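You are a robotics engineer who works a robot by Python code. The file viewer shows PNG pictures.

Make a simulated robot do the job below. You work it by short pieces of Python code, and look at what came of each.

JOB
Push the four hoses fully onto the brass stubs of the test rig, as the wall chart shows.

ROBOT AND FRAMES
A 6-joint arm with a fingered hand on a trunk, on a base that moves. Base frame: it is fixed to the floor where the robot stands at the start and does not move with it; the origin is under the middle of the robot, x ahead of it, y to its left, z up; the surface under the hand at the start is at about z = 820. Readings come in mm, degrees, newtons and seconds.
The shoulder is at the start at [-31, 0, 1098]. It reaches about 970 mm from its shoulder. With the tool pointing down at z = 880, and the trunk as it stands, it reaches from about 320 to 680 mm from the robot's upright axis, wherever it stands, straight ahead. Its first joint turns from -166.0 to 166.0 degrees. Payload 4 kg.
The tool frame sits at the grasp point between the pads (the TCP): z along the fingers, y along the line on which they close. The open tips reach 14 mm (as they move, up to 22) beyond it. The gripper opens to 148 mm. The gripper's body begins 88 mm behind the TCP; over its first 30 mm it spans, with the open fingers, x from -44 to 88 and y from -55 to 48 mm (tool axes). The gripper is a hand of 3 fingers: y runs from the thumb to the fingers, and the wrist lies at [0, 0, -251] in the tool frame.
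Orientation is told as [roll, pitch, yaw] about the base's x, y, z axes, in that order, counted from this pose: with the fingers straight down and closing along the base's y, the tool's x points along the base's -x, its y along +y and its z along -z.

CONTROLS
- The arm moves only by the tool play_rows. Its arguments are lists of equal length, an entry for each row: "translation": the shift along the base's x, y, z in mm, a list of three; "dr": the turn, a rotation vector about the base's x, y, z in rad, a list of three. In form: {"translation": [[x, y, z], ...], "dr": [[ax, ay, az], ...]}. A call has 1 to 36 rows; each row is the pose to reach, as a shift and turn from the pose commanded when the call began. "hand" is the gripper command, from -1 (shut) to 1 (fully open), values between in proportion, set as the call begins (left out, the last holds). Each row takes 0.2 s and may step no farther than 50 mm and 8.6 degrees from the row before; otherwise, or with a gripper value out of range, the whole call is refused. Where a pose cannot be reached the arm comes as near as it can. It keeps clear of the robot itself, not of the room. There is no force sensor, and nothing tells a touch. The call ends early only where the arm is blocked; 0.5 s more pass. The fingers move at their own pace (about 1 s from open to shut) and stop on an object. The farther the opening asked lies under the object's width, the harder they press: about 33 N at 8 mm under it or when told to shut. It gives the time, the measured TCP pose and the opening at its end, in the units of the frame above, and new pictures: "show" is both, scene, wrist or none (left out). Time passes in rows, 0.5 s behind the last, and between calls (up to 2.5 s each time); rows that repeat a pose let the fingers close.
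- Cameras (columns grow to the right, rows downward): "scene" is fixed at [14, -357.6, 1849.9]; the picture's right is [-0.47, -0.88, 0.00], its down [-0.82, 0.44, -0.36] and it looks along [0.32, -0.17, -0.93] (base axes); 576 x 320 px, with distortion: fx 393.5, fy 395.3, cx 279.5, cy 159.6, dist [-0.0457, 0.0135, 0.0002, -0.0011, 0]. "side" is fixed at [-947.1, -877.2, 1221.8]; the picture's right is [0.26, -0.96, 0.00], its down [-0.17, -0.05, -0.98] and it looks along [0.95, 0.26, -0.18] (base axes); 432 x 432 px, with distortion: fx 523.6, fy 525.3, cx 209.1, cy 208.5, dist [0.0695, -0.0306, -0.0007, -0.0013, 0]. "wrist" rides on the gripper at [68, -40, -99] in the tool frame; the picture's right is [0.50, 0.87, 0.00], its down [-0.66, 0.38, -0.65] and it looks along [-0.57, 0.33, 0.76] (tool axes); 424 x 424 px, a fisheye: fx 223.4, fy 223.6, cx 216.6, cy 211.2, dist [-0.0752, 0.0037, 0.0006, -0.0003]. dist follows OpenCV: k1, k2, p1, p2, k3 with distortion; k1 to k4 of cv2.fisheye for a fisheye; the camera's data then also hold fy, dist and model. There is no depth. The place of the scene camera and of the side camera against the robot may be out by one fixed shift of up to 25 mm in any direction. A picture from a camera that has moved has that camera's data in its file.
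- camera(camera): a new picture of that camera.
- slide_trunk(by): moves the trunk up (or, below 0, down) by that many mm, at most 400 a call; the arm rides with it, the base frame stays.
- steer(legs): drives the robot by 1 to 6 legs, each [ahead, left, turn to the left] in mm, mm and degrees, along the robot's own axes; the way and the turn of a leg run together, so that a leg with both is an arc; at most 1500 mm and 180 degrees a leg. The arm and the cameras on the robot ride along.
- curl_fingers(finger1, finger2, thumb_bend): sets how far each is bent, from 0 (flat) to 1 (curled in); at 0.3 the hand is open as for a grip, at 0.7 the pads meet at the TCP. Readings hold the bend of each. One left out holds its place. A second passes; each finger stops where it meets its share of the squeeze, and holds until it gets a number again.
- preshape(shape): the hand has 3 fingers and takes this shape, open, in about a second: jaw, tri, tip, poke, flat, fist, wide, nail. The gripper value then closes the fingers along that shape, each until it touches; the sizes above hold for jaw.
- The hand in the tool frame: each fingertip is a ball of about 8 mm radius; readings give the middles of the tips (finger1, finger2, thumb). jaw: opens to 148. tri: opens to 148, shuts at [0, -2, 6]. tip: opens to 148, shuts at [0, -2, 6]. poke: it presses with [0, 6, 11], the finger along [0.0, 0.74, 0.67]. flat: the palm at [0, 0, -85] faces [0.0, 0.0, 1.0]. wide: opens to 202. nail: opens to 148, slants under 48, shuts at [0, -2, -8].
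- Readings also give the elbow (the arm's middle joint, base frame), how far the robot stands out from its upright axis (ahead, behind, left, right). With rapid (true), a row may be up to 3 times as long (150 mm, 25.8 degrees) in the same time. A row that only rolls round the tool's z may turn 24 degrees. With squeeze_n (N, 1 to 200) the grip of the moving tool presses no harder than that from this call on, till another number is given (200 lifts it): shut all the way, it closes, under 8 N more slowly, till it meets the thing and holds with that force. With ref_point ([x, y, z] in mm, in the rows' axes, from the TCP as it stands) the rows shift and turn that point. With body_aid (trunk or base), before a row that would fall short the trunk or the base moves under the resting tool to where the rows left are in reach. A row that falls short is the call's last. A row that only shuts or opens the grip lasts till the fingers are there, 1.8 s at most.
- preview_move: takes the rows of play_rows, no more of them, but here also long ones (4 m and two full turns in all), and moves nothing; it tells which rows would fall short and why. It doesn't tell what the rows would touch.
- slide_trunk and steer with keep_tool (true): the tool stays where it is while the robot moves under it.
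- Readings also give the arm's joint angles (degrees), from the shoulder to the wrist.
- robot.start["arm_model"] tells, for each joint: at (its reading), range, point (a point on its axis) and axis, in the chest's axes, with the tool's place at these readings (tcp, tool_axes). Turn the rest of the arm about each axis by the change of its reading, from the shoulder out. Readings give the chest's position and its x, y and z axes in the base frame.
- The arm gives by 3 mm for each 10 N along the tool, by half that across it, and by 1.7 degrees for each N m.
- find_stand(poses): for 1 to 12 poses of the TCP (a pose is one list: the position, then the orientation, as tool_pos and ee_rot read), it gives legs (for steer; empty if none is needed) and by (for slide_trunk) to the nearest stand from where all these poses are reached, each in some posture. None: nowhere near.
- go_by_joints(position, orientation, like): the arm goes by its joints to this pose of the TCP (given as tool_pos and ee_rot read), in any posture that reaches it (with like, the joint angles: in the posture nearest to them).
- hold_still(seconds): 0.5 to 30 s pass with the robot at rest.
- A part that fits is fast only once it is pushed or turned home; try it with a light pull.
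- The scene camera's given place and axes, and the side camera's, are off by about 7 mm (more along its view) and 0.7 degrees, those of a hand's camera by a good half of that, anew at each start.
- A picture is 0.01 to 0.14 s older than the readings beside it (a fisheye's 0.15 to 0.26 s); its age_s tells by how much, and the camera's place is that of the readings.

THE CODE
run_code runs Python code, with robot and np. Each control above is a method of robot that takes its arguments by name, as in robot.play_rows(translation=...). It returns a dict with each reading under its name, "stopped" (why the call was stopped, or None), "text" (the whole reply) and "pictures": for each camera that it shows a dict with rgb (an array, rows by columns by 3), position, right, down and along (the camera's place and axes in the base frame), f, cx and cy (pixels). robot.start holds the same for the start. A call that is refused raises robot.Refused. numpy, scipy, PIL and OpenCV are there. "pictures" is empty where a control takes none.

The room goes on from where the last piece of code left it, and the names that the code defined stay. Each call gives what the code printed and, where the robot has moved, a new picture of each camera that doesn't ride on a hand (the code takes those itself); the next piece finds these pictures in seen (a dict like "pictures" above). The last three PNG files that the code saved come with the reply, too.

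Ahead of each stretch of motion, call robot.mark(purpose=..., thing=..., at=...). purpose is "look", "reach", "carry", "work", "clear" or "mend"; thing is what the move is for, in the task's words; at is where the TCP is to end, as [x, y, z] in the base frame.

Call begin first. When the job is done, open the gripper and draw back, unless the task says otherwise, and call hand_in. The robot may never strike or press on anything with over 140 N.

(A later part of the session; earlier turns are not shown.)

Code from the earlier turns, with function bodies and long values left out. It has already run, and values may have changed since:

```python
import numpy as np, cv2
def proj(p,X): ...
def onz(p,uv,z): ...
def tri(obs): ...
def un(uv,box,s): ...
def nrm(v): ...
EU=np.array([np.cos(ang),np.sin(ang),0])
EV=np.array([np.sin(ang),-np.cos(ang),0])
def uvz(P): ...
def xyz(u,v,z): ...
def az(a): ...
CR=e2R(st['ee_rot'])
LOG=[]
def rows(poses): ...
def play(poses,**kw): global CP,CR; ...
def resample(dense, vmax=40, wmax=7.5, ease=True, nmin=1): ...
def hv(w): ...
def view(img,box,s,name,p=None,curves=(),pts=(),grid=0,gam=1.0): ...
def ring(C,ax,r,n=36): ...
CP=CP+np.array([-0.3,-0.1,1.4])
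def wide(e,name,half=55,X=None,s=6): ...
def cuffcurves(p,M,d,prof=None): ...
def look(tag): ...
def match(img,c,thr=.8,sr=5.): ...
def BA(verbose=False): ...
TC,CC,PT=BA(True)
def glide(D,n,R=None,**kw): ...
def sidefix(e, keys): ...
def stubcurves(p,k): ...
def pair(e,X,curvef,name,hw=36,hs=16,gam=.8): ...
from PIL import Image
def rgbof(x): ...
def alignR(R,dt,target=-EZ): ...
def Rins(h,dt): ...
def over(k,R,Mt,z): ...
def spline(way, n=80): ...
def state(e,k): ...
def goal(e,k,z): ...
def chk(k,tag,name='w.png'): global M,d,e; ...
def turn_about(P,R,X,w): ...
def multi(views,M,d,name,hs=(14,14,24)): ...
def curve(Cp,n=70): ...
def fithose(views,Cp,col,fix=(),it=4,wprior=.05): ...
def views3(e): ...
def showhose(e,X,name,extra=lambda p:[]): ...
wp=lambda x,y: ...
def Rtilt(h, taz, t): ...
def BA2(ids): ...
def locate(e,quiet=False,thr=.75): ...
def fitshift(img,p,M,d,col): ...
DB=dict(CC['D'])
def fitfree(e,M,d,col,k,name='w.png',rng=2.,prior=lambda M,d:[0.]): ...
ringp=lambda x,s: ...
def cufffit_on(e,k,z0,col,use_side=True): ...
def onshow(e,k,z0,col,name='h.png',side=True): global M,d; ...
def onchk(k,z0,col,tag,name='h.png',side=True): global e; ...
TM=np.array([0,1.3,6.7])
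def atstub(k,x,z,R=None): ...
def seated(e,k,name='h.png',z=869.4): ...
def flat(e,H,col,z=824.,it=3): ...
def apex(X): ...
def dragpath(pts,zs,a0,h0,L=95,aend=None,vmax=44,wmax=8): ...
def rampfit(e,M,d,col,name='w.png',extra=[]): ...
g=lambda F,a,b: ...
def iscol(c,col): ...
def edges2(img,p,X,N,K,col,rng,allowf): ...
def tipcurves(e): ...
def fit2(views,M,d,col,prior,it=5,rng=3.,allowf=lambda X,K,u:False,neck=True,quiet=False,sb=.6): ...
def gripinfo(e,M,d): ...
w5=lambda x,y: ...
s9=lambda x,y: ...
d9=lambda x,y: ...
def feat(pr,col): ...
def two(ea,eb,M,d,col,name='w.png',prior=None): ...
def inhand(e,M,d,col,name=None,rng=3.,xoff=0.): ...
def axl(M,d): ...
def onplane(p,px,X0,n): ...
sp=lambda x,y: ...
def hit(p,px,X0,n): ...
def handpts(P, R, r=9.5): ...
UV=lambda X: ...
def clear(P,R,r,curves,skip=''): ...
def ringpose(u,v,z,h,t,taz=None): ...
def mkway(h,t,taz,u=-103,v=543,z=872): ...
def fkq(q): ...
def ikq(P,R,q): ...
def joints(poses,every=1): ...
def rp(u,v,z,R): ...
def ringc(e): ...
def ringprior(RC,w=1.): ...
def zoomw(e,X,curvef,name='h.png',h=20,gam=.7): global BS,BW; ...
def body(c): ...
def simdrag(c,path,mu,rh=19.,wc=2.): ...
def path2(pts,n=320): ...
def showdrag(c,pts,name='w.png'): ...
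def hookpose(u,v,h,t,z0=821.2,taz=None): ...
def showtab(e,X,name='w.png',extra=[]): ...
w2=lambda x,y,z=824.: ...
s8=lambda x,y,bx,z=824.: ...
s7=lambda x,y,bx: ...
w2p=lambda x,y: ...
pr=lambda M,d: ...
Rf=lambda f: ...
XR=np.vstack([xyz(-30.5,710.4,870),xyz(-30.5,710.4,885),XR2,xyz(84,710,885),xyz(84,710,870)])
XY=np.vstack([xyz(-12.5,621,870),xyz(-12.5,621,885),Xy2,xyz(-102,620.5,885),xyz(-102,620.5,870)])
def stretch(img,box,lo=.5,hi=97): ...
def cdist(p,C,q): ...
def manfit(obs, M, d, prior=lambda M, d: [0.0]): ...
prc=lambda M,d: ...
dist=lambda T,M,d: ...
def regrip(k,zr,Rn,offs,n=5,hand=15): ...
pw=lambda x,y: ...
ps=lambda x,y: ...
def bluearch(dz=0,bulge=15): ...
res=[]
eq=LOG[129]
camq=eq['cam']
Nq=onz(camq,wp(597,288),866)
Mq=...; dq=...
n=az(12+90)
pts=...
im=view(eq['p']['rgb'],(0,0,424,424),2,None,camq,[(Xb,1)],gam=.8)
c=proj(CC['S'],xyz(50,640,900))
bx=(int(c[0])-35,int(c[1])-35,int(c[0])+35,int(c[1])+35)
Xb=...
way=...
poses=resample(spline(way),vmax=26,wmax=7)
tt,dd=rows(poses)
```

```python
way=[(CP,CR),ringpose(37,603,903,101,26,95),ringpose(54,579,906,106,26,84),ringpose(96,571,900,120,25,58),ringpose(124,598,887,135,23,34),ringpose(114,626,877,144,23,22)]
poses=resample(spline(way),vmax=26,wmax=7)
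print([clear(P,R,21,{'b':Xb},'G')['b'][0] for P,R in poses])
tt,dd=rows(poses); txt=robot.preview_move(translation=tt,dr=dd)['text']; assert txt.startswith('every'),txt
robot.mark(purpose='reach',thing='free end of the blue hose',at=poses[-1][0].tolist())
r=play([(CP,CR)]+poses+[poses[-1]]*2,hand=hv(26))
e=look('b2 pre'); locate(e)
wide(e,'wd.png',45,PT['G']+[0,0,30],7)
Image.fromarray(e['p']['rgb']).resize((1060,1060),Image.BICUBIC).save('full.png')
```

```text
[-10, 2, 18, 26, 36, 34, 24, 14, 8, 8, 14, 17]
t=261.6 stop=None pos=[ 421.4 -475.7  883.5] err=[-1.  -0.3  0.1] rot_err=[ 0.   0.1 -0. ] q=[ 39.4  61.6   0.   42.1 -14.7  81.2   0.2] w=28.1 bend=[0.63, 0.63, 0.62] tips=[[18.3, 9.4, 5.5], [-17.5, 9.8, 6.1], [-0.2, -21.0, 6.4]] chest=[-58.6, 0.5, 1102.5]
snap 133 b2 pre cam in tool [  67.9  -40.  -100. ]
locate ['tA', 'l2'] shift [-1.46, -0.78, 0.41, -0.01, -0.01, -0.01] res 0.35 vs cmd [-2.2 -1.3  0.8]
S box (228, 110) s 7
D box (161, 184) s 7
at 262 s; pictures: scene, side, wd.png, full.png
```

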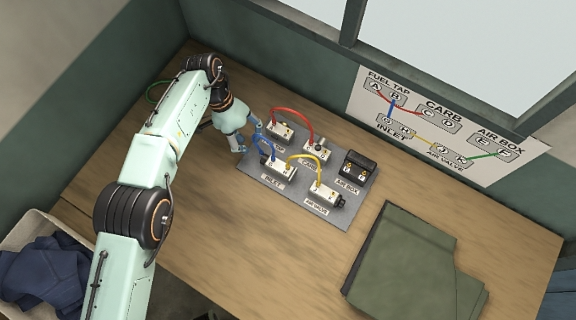

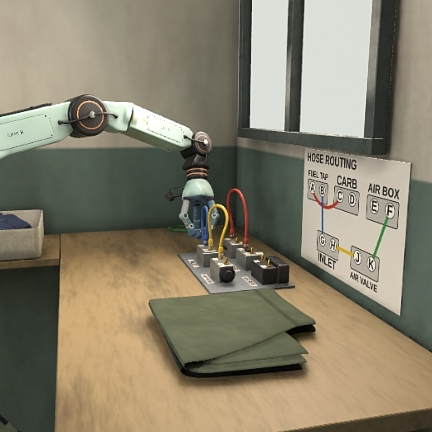

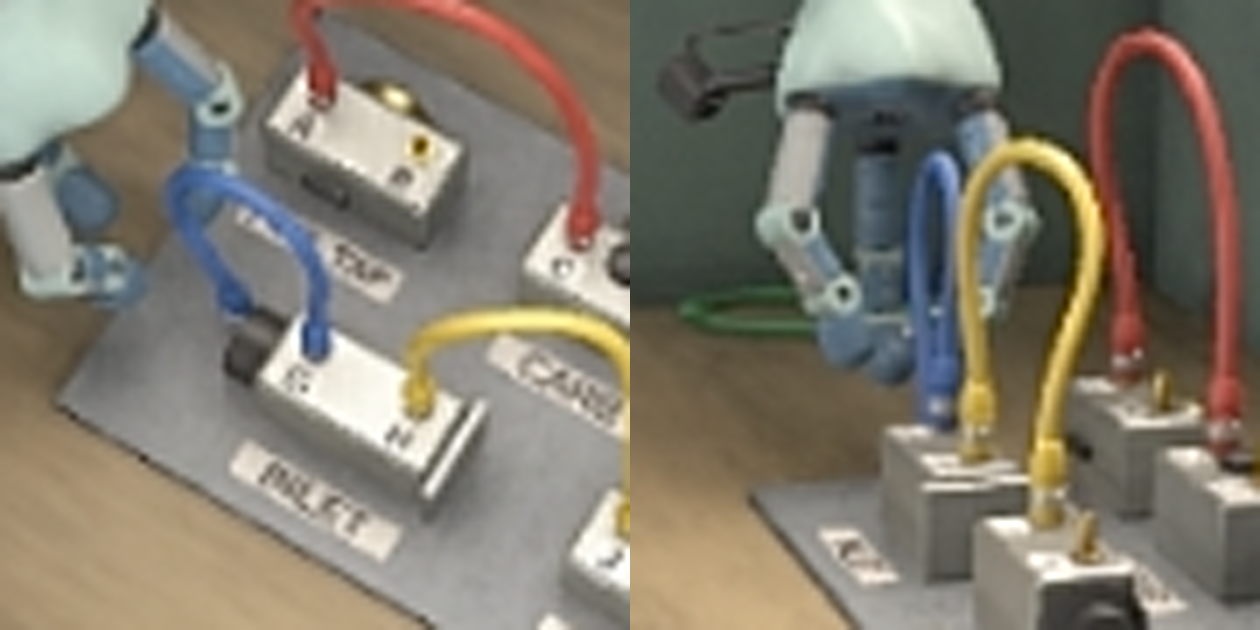

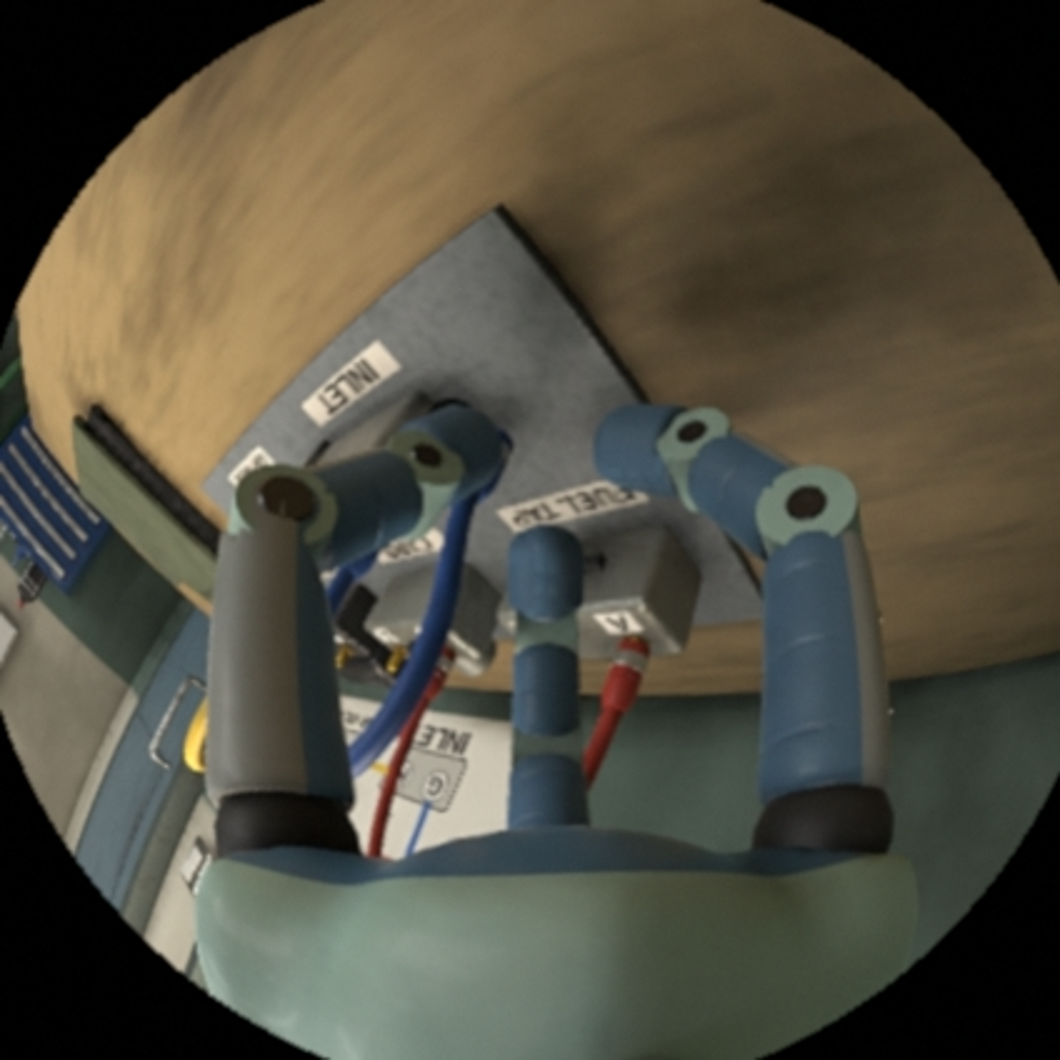

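```python
bS=(228,110); bD=(161,184); sd=lambda x,y,b:s7(x-630,y,b)
X,res=tri([(e['cam'],wp(467,500)),(CC['S'],s7(224,283,bS))]); print('neck?',uvz(X),res)
Cp=[xyz(31,621,900),xyz(32,622,935),xyz(45,624,957),xyz(70,626,963),xyz(85,628,945),xyz(88,628,920),xyz(81,628,895),xyz(71,627,868)]
Cp,X=fithose([(e['S']['rgb'],CC['S']),(e['D']['rgb'],DB),(e['p']['rgb'],e['cam'])],Cp,'b',fix=(0,),wprior=.2); print([uvz(c).round(0).tolist() for c in Cp]); showhose(e,X,'w.png')
c=proj(CC['S'],xyz(68,625,855)); bx=(int(c[0])-12,int(c[1])-12,int(c[0])+12,int(c[1])+12); print(bx)
Image.fromarray(np.hstack([view(stretch(e['S']['rgb'],bx),bx,25,None,gam=.7),view(stretch(e['p']['rgb'],(165,155,225,215)),(165,155,225,215),10,None,gam=.7)])).save('h.png')
```

```text
neck? [ 75.7 625.5 872.2] [array([0.8, 1.2]), array([-0.1,  0.4])]
hose fit [47, 5, 19] rms 0.93 length 250
[[30.0, 620.0, 900.0], [28.0, 616.0, 934.0], [25.0, 615.0, 974.0], [65.0, 630.0, 961.0], [85.0, 631.0, 947.0], [90.0, 626.0, 918.0], [79.0, 625.0, 893.0], [61.0, 616.0, 852.0]]
box (238, 122) s 12.00
box (168, 191) s 8.57
box (53, 166) s 3.80
(250, 142, 274, 166)
at 262 s; pictures: w.png, h.png
```

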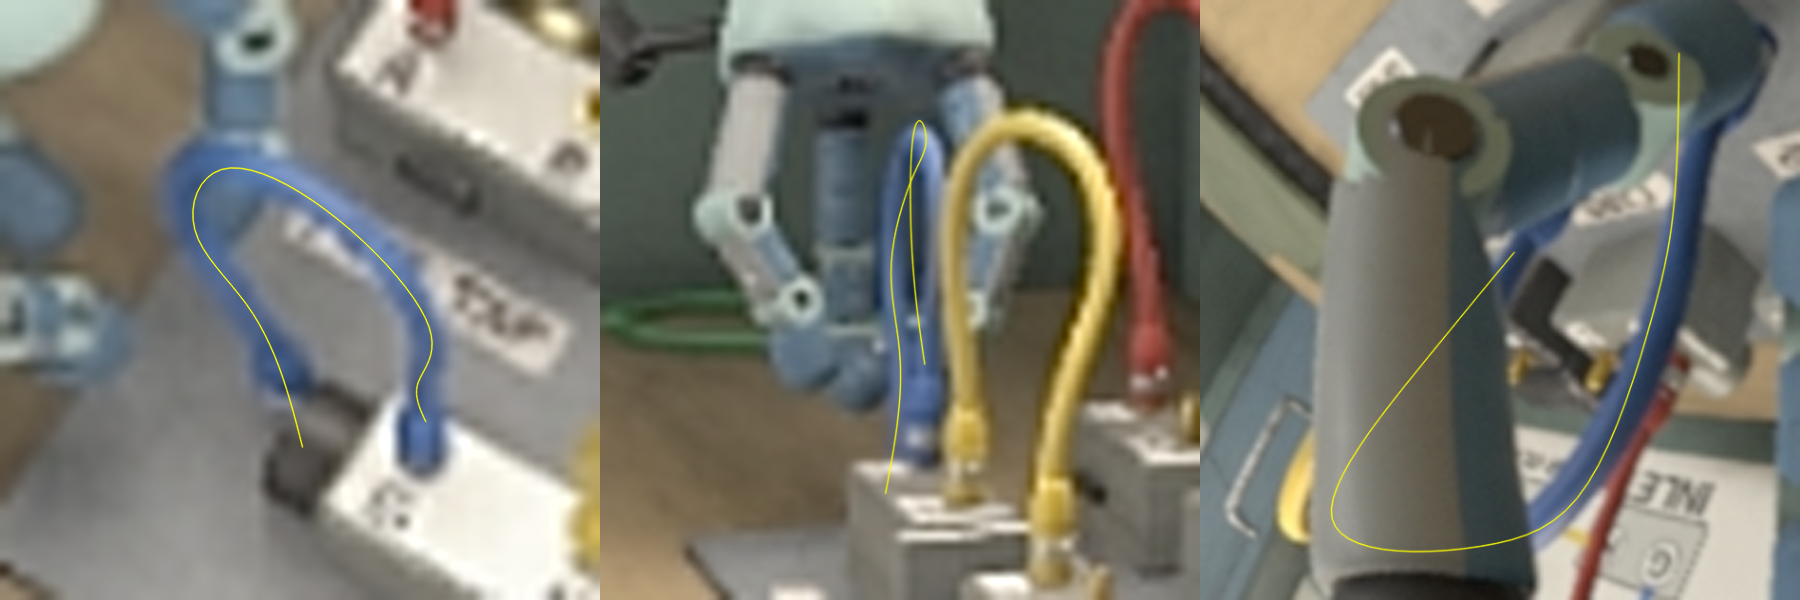

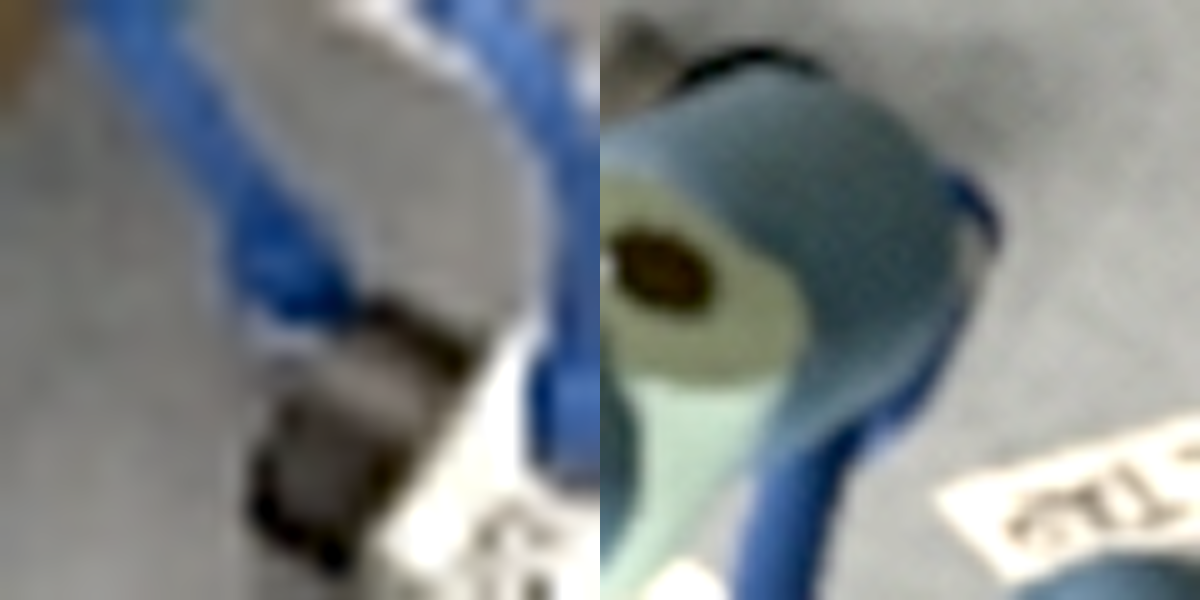

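```python
N,res=tri([(e['cam'],un((212,437),(165,155),10)),(CC['S'],un((262,220),bx,25))]); print('neck',uvz(N),res)
Mq,res=tri([(e['cam'],un((337,222),(165,155),10)),(CC['S'],un((305,335),bx,25))]); print('mouth',uvz(Mq),res,np.linalg.norm(N-Mq))
for (x,y),z in (((255,490),848),((340,575),848),((375,295),848),((475,355),848)): print('knob',uvz(onz(CC['S'],un((x,y),bx,25),z)))
L1,res=tri([(e['cam'],wp(452,560)),(CC['S'],s7(200,245,bS))]); print('leg',uvz(L1),res)
```

```text
neck [ 74.5 625.4 870.9] [array([1.1, 1.6]), array([-0.2,  0.5])]
mouth [ 70.7 626.  842.9] [array([0.4, 0.7]), array([-0.1,  0.2])] 28.200698934430495
knob [ 64.9 607.3 848. ]
knob [ 52.  603.9 848. ]
knob [ 65.6 632.9 848. ]
knob [ 52.8 632.6 848. ]
leg [ 85.  626.1 896.4] [array([1.1, 1.4]), array([-0.1,  0.4])]
at 262 s; pictures: none, as the robot has not moved
```

```python
way=[(CP,CR),ringpose(95,626.5,873.5,146,23,24),ringpose(76.3,626.5,871.0,148,23,25)]
poses=resample(spline(way),vmax=12,wmax=7)
robot.mark(purpose='reach',thing='free end of the blue hose',at=poses[-1][0].tolist())
r=play(poses+[poses[-1]]*2,hand=hv(21))
e=look('b2 at'); locate(e)
print('tips',[(uvz(t)).round(1).tolist() for t in e['P']+e['tips']@e['R'].T], uvz(ringc(e)))
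M,d=Mq,nrm(Mq-N)
M,d,E=fit2([(e['p']['rgb'],e['cam'])],M,d,'b',lambda M,d:[(M[2]-27*d[2]-870)/1.,((M-27*d)@EV-625.5)/1.5],rng=3.,neck=True); print(uvz(M),uvz(M-27*d))
zoomw(e,M-d*18,lambda p:cuffcurves(p,M,d),h=37)
```

```text
t=263.4 stop=None pos=[ 390.1 -494.1  877.4] err=[-0.2  1.1 -0. ] rot_err=[-0.3 -0.  -0.2] q=[ 42.   58.    0.   51.4 -16.   73.7  -4.1] w=20.1 bend=[0.65, 0.65, 0.65] tips=[[15.6, 9.0, 5.5], [-16.0, 8.3, 6.0], [0.0, -19.2, 5.8]] chest=[-58.6, 0.5, 1102.5]
snap 134 b2 at cam in tool [ 68.2 -39.6 -97.7]
locate ['tA'] shift [-2.3, -0.66, 1.39, -0.01, -0.01, -0.02] res 0.05 vs cmd [-1.5 -2.4  0.4]
tips [[91.2, 623.9, 865.7], [64.6, 637.7, 875.9], [66.8, 605.9, 876.5]] [ 74.3 622.5 872.7]
fit2: [{'sil': 0, 'neck': 0, 'mouth': 2, 'b1': 6, 'b2': 6}] bias [0.5] rms 0.19
[ 70.4 624.5 842.9] [ 73.1 621.  869.5]
Traceback (most recent call last):
  File "code222", line 9, in <module>
    zoomw(e,M-d*18,lambda p:cuffcurves(p,M,d),h=37)
    ~~~~~^^^^^^^^^^^^^^^^^^^^^^^^^^^^^^^^^^^^^^^^^^
  File "code171", line 16, in zoomw
    Image.fromarray(np.vstack([np.hstack([a,a2]),np.hstack([b,b2])])).save(name); print('BW',BW,'s',s,'BS',BS,'s 30')
                               ~~~~~~~~~^^^^^^^^
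ValueError: all the input array dimensions except for the concatenation axis must match exactly, but along dimension 0, the array at index 0 has size 592 and the array at index 1 has size 600
at 263 s; pictures: scene, side
```

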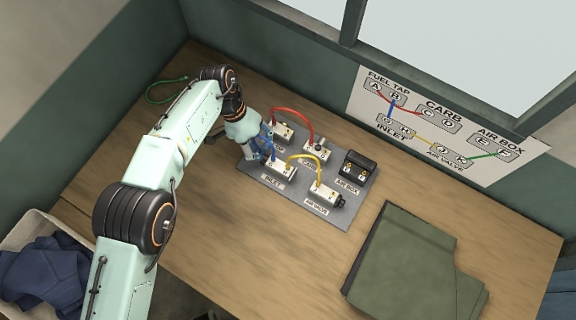

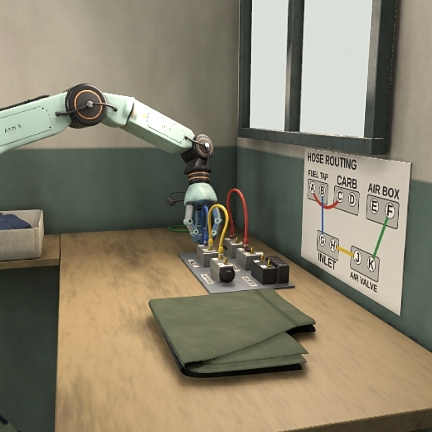

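```python
zoomw(e,M-d*18,lambda p:cuffcurves(p,M,d)+[(ring(ringc(e),e['R'][:,2],1.),1)],h=50)
Image.fromarray(e['p']['rgb']).resize((1060,1060),Image.BICUBIC).save('full.png')
```

```text
BW (171, 131, 271, 231) s 6 BS (191, 233, 211, 253) s 30
at 263 s; pictures: h.png, full.png
```

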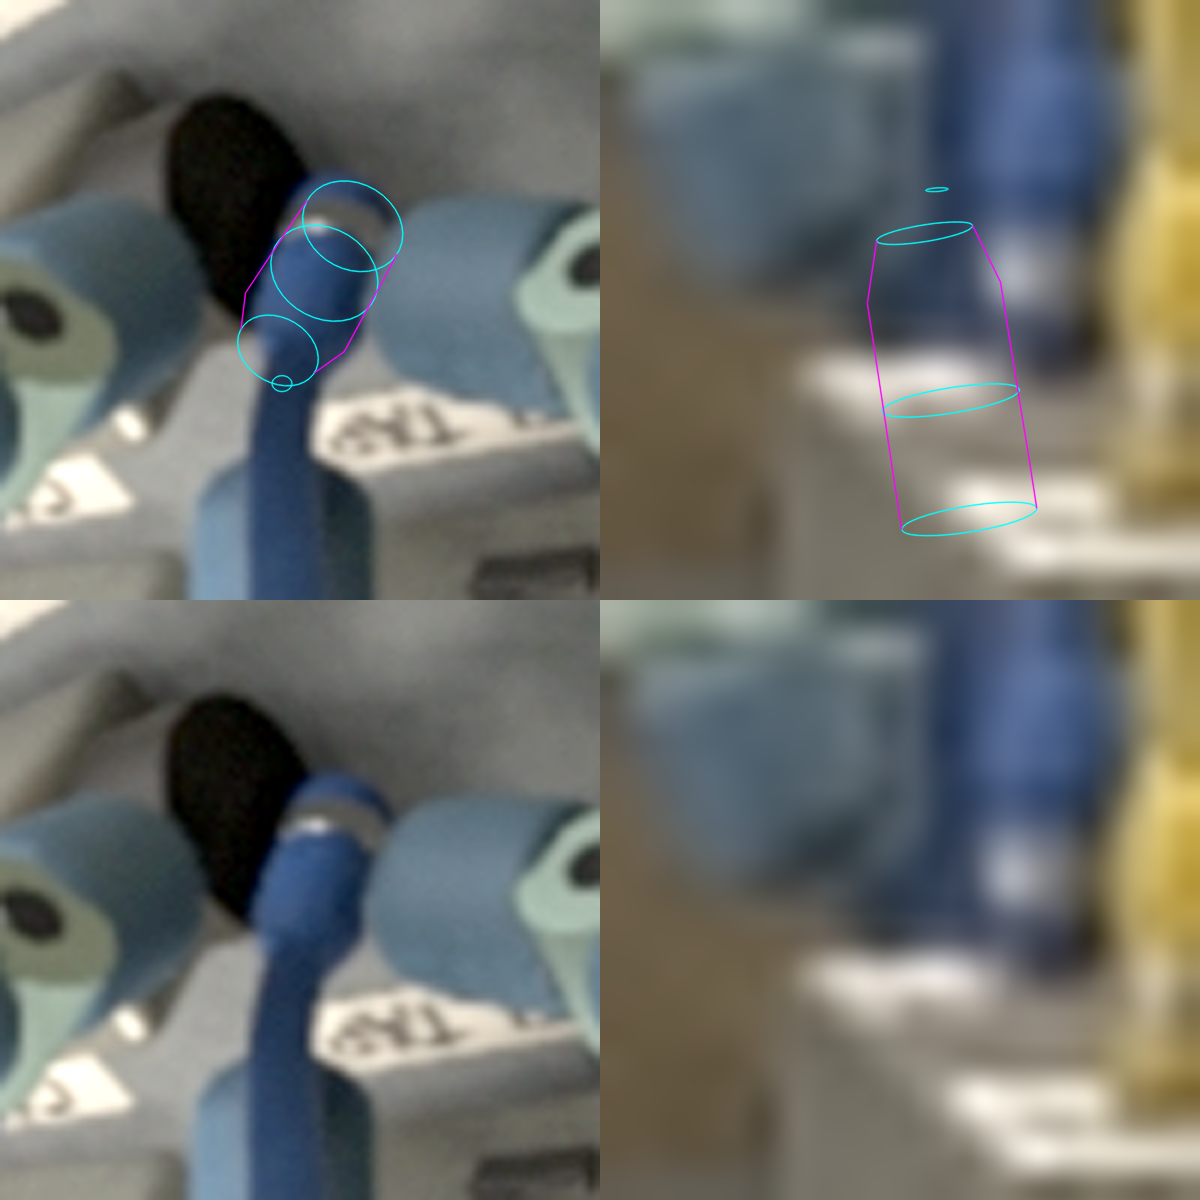

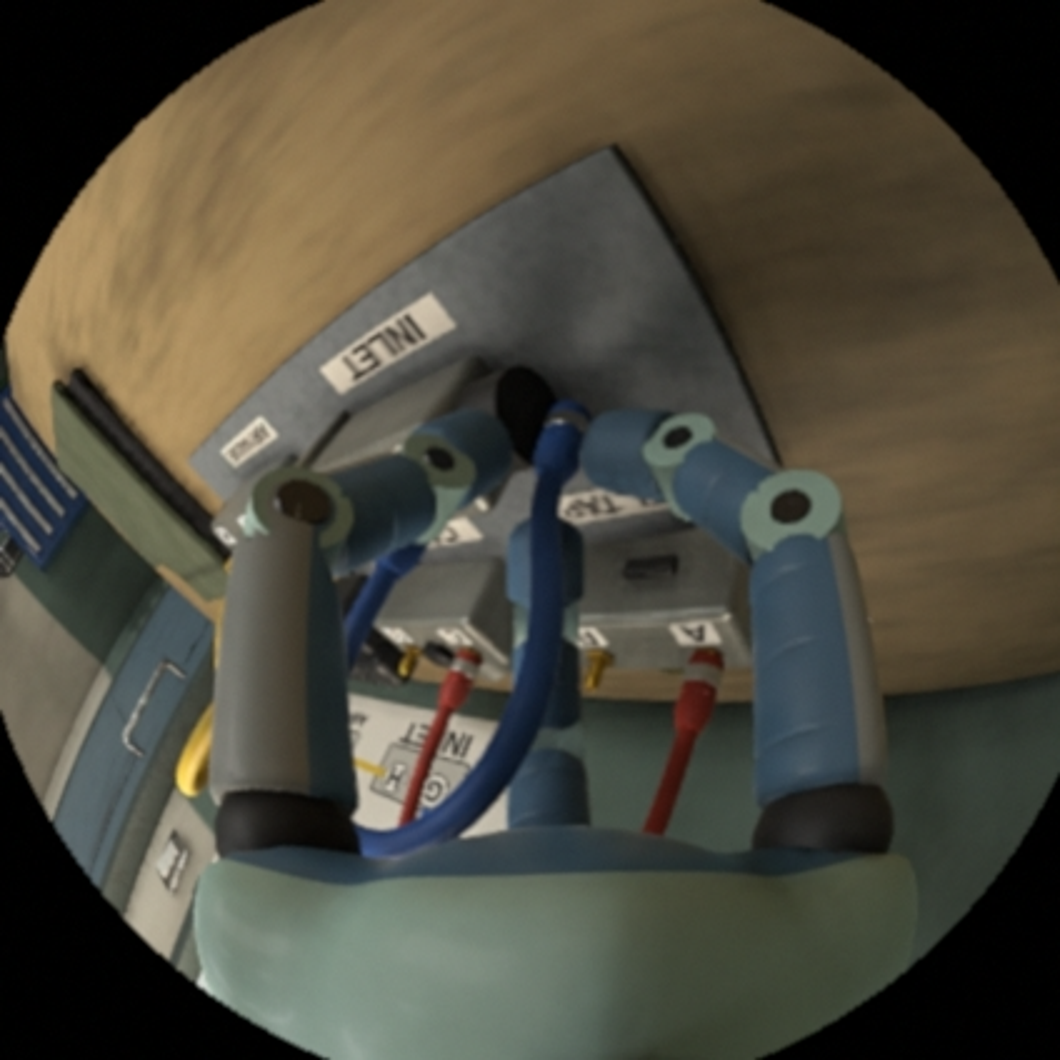

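```python
r=play([(CP+xyz(0,.5,-1.5),CR)]*3,hand=-1)
e=look('b2 grip'); locate(e); RC=ringc(e)
print('tips',[(uvz(t)).round(1).tolist() for t in e['P']+e['tips']@e['R'].T], uvz(RC))
M,d,E=fit2([(e['p']['rgb'],e['cam'])],M,nrm(M-RC),'b',ringprior(RC,.7),rng=3.,neck=False); print(uvz(M),(RC-M)@d,e['R'].T@d)
zoomw(e,M-d*12,lambda p:cuffcurves(p,M,d)+[(ring(RC,e['R'][:,2],1.),1)],h=30)
Image.fromarray(e['p']['rgb']).resize((1060,1060),Image.BICUBIC).save('full.png')
```

```text
t=264.5 stop=None pos=[ 390.8 -497.   875. ] err=[ 0.3 -1.4 -0.9] rot_err=[-0.3 -0.  -0.2] q=[ 42.1  58.4   0.   50.7 -16.   73.9  -4.1] w=0.1 bend=[0.67, 0.67, 0.7] tips=[[9.8, 5.6, 8.2], [-9.6, 5.7, 8.2], [0.3, -7.1, 8.9]] chest=[-58.6, 0.5, 1102.5]
snap 135 b2 grip cam in tool [ 68.1 -40.2 -99.9]
locate ['tA'] shift [-1.87, -0.3, 0.46, -0.0, -0.0, -0.01] res 0.04 vs cmd [-1.7 -0.5 -0.1]
tips [[83.9, 625.8, 863.9], [67.9, 634.7, 870.3], [70.6, 618.8, 869.1]] [ 74.1 626.4 867.7]
fit2: [{'sil': 0, 'neck': 0, 'mouth': 0, 'b1': 0, 'b2': 0}] bias [0.] rms -1.00
[ 70.4 624.5 842.9] -25.202967158770093 [0.2 0.1 1. ]
BW (194, 148, 254, 208) s 10 BS (192, 235, 212, 255) s 30
at 265 s; pictures: scene, side, h.png, full.png
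```

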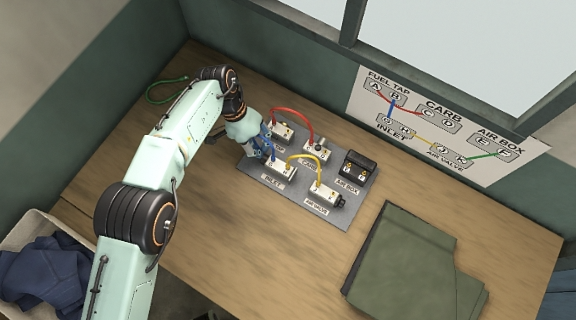

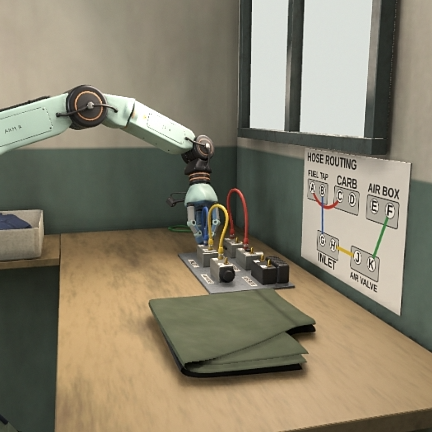

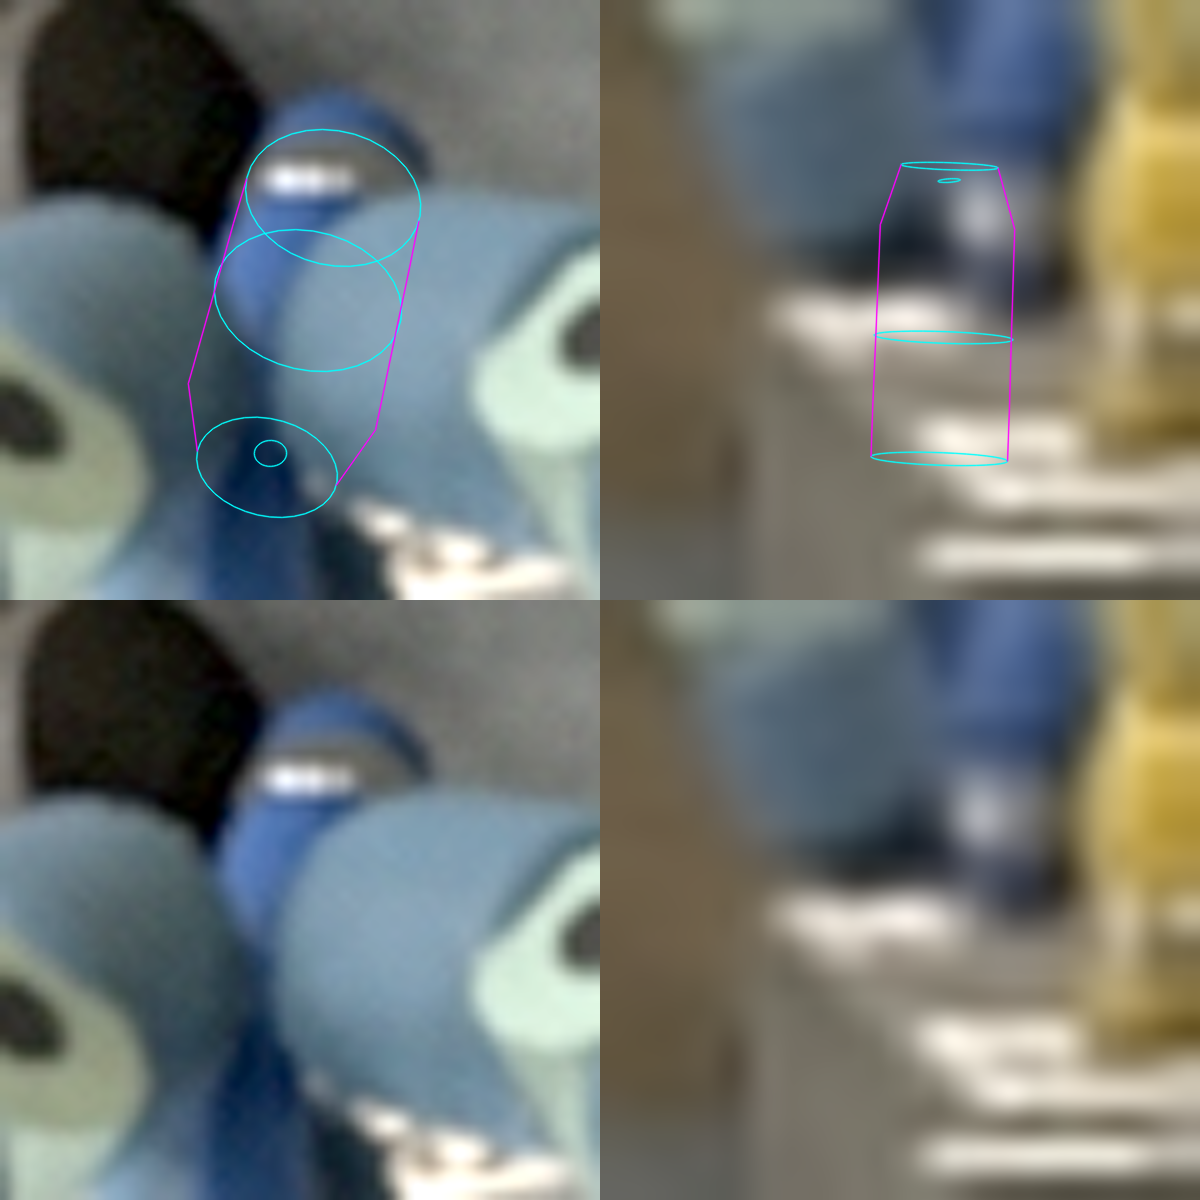

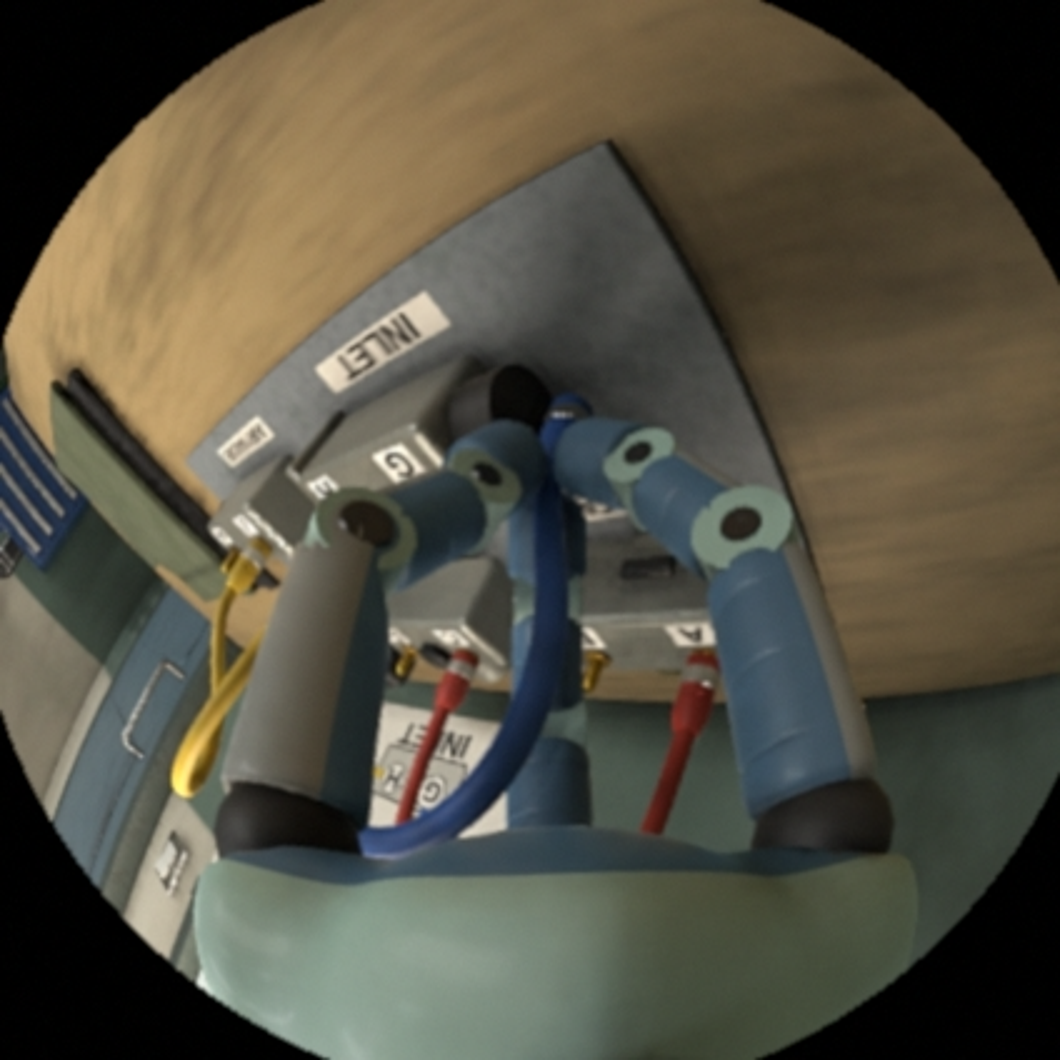

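```python
Mx=onz(e['cam'],un((345,160),BW,10),839.5); dx=nrm(Mx-RC); Mt=e['R'].T@(Mx-e['P']); dt=e['R'].T@dx; print(Mt.round(1),dt.round(2),np.linalg.norm(Mx-RC))
way=[(CP,CR),ringpose(81,630,888,140,21,28),ringpose(78,655,912,118,15,45),ringpose(58,684,924,92,11,90),ringpose(41,704,925,76,10,130)]
poses=resample(spline(way),vmax=22,wmax=7)
for (P,R),q in zip(poses,joints(poses)): print(uvz(P+R@Mt).round(0),q.round(0),clear(P,R,9.5,{'y':XY,'r':XR},'G'))
tt,dd=rows(poses); txt=robot.preview_move(translation=tt,dr=dd)['text']; assert txt.startswith('every'),txt
robot.mark(purpose='carry',thing='free end of the blue hose to stub B',at=poses[-1][0].tolist())
r=play(poses+[poses[-1]]*2)
e=look('b2 hover'); locate(e); M,d=state(e,'B'); RC=ringc(e); print(uvz(RC)-uvz(PT['B']))
zoomw(e,M-d*2,lambda p:cuffcurves(p,M,d)+stubcurves(p,'B'),h=30)
wide(e,'wd.png',45,PT['B']+[0,0,40],7)
Image.fromarray(e['p']['rgb']).resize((1060,1060),Image.BICUBIC).save('full.png')
```

```text
[ 8.   3.5 35.9] [0.3 0.1 1. ] 28.57828859557045
[ 74. 625. 844.] [ 42.  57.  52. -15.  73.  -3.] {'y': (74, 'f21'), 'r': (27, 'palm'), 'rig': (5, 'f20', 'inlet')}
[ 78. 627. 855.] [ 43.  56.  53. -15.  73.   1.] {'y': (75, 'f21'), 'r': (27, 'f22'), 'rig': (15, 'f20', 'inlet')}
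[ 80. 634. 863.] [ 43.  55.  53. -13.  72.   6.] {'y': (75, 'f21'), 'r': (25, 'f22'), 'rig': (24, 'f20', 'inlet')}
[ 81. 642. 870.] [ 44.  54.  53. -12.  71.  11.] {'y': (75, 'f21'), 'r': (22, 'f22'), 'rig': (30, 'th0', 'inlet')}
[ 80. 651. 877.] [ 45.  53.  53. -10.  69.  16.] {'y': (74, 'f21'), 'r': (18, 'palm'), 'rig': (35, 'th0', 'inlet')}
[ 78. 660. 883.] [46. 53. 54. -9. 68. 21.] {'y': (74, 'f21'), 'r': (15, 'palm'), 'rig': (40, 'th0', 'inlet')}
[ 75. 669. 887.] [47. 52. 54. -7. 66. 25.] {'y': (72, 'f21'), 'r': (12, 'palm'), 'rig': (43, 'f10', 'tap')}
[ 72. 677. 890.] [48. 52. 54. -5. 64. 29.] {'y': (68, 'f22'), 'r': (5, 'f11'), 'rig': (42, 'f10', 'A')}
[ 67. 684. 893.] [49. 51. 55. -3. 62. 33.] {'y': (64, 'f22'), 'r': (-6, 'f11'), 'rig': (41, 'f10', 'A')}
[ 63. 692. 895.] [50. 51. 56. -1. 60. 37.] {'y': (60, 'f22'), 'r': (-9, 'f11'), 'rig': (41, 'f10', 'A')}
[ 57. 700. 897.] [52. 51. 55.  2. 59. 40.] {'y': (58, 'f22'), 'r': (1, 'f12'), 'rig': (39, 'f20', 'B')}
[ 52. 708. 897.] [53. 52. 53.  5. 60. 43.] {'y': (56, 'f22'), 'r': (4, 'f12'), 'rig': (36, 'f20', 'B')}
[ 48. 713. 898.] [55. 53. 52.  8. 60. 45.] {'y': (55, 'f22'), 'r': (6, 'f12'), 'rig': (35, 'f20', 'B')}
[ 46. 716. 898.] [55. 53. 51.  9. 60. 46.] {'y': (54, 'f22'), 'r': (6, 'palm'), 'rig': (34, 'f20', 'B')}
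t=268.0 stop=None pos=[ 400.5 -579.5  931.2] err=[ 2.2 -0.  -0.3] rot_err=[ 0.  -0.   0.2] q=[54.8 53.6  0.  51.1  9.1 60.4 46.2] w=0.1 bend=[0.68, 0.68, 0.7] tips=[[8.6, 3.9, 7.8], [-8.5, 6.5, 7.8], [0.3, -8.0, 8.2]] chest=[-58.6, 0.6, 1102.5]
snap 136 b2 hover cam in tool [ 66.6 -39.3 -99.6]
locate ['tA', 'tE', 'tF', 'l1', 'l2'] shift [-1.94, -0.15, 0.05, 0.0, 0.01, -0.01] res 0.09 vs cmd [-0.  -1.4 -0.3]
mouth-stub [6.1, 4.83, 15.63] z 897.3 dir [0.167, 0.405, -0.899]
[ 1.7 -7.3 41.7]
BW (197, 135, 257, 195) s 10 BS (227, 219, 247, 239) s 30
S box (243, 79) s 7
D box (192, 177) s 7
at 268 s; pictures: scene, side, h.png, wd.png, full.png
```

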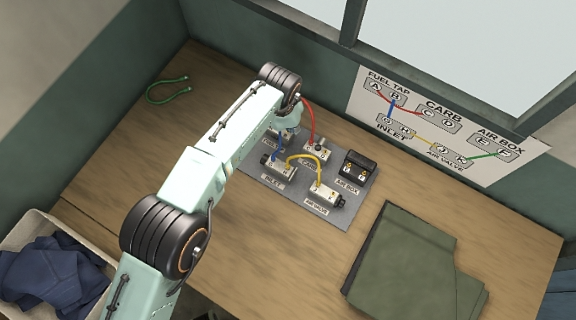

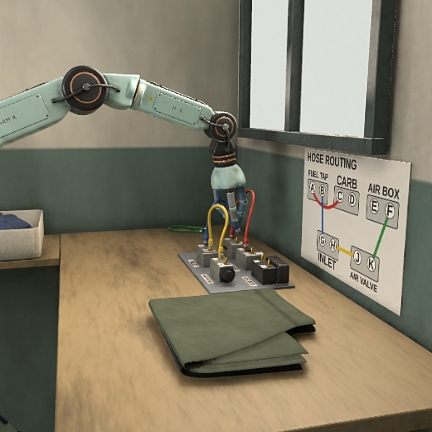

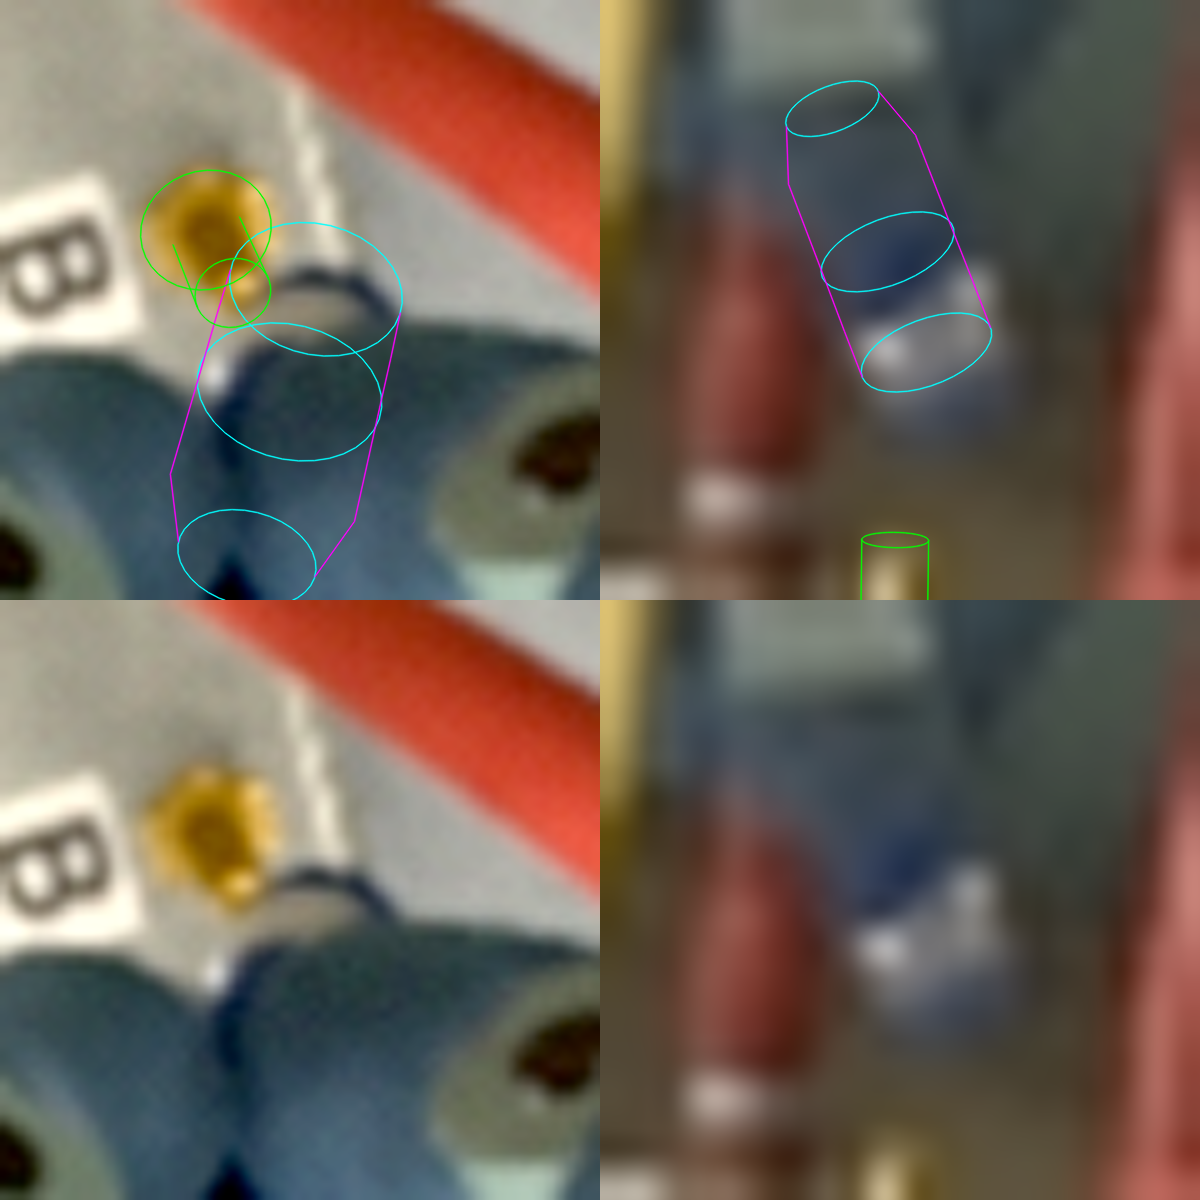

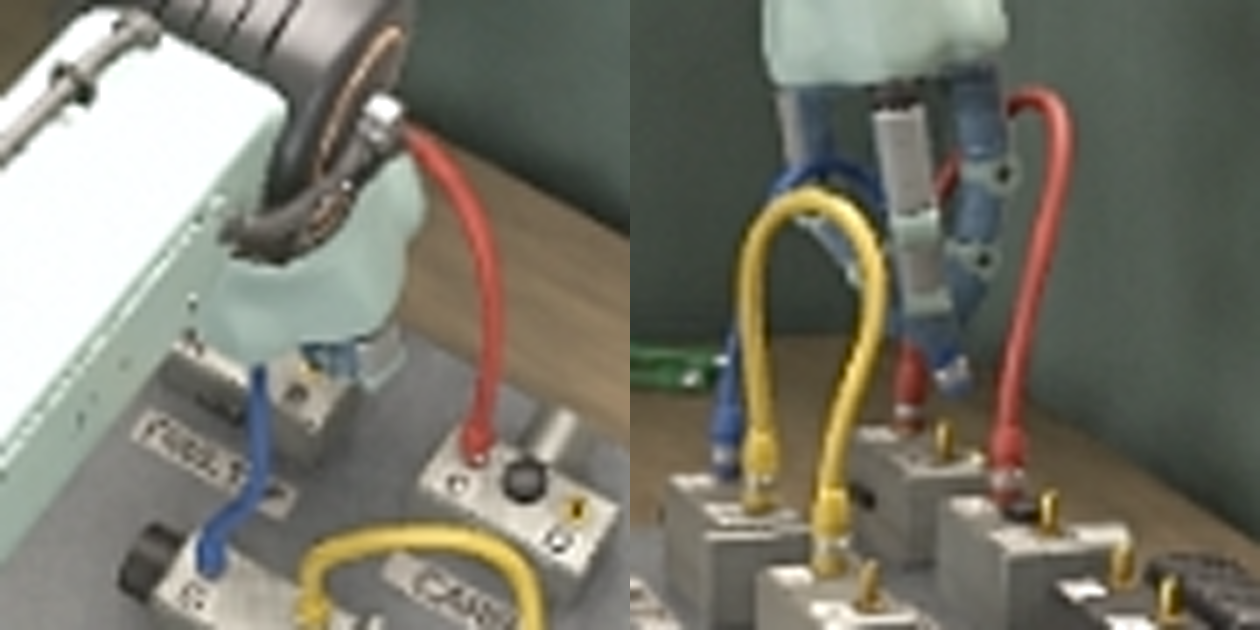

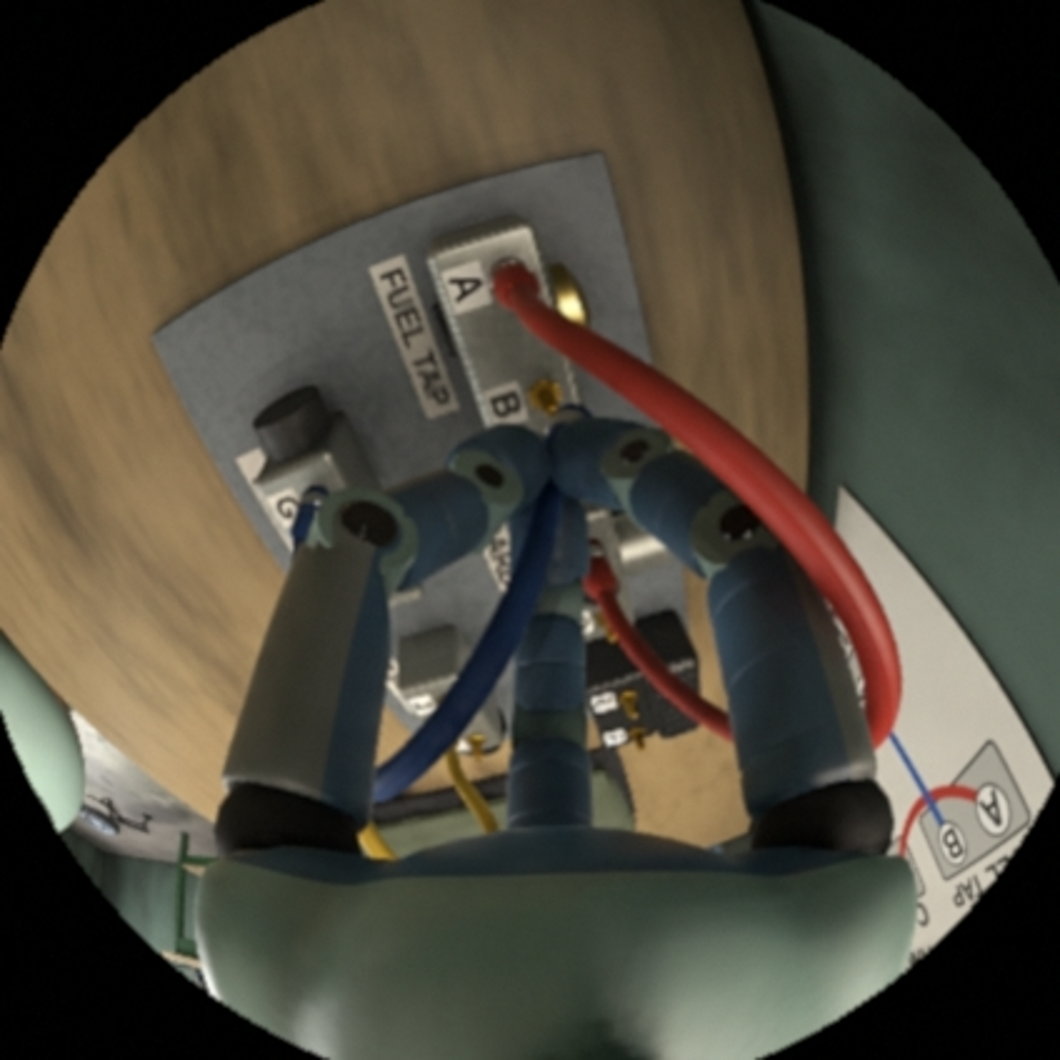

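```python
pw=lambda x,y:un((x,y),BW,10); ps=lambda x,y:un((x-600,y),BS,30); cam=e['cam']
obs=[(cam,pw(*q),('ring',0,6.2),.4) for q in ((272,275),(315,266),(365,279),(397,315))]+[(cam,pw(*q),('ring',11,6.3),.7) for q in ((265,350),(228,395))]
obs+=[(DB,ps(948,400),('ax',0),.35),(DB,ps(918,322),('ax',8),.35)]
M,d=manfit(obs,M+xyz(-4,0,-4),d,ringprior(RC,1.5)); print('mouth-stub',uvz(M)-uvz(PT['B']),'lean',np.round(-np.degrees(np.arcsin([d@EU,d@EV])),1),(RC-M)@d)
zoomw(e,M-d*2,lambda p:cuffcurves(p,M,d)+stubcurves(p,'B'),h=30)
```

```text
res [-0.7, -0.1, -0.1, 0.6, 0.6, 1.8, -0.2, 0.1, -0.0, -0.2, 0.3, 1.1, -0.3, 0.3, 1.1, -0.3] sd uvz [0.4 0.3 0.6]
mouth-stub [ 0.3  4.7 12.4] lean [  0.5 -20. ] -31.703322252277577
BW (198, 139, 258, 199) s 10 BS (227, 221, 247, 241) s 30
at 268 s; pictures: h.png
```

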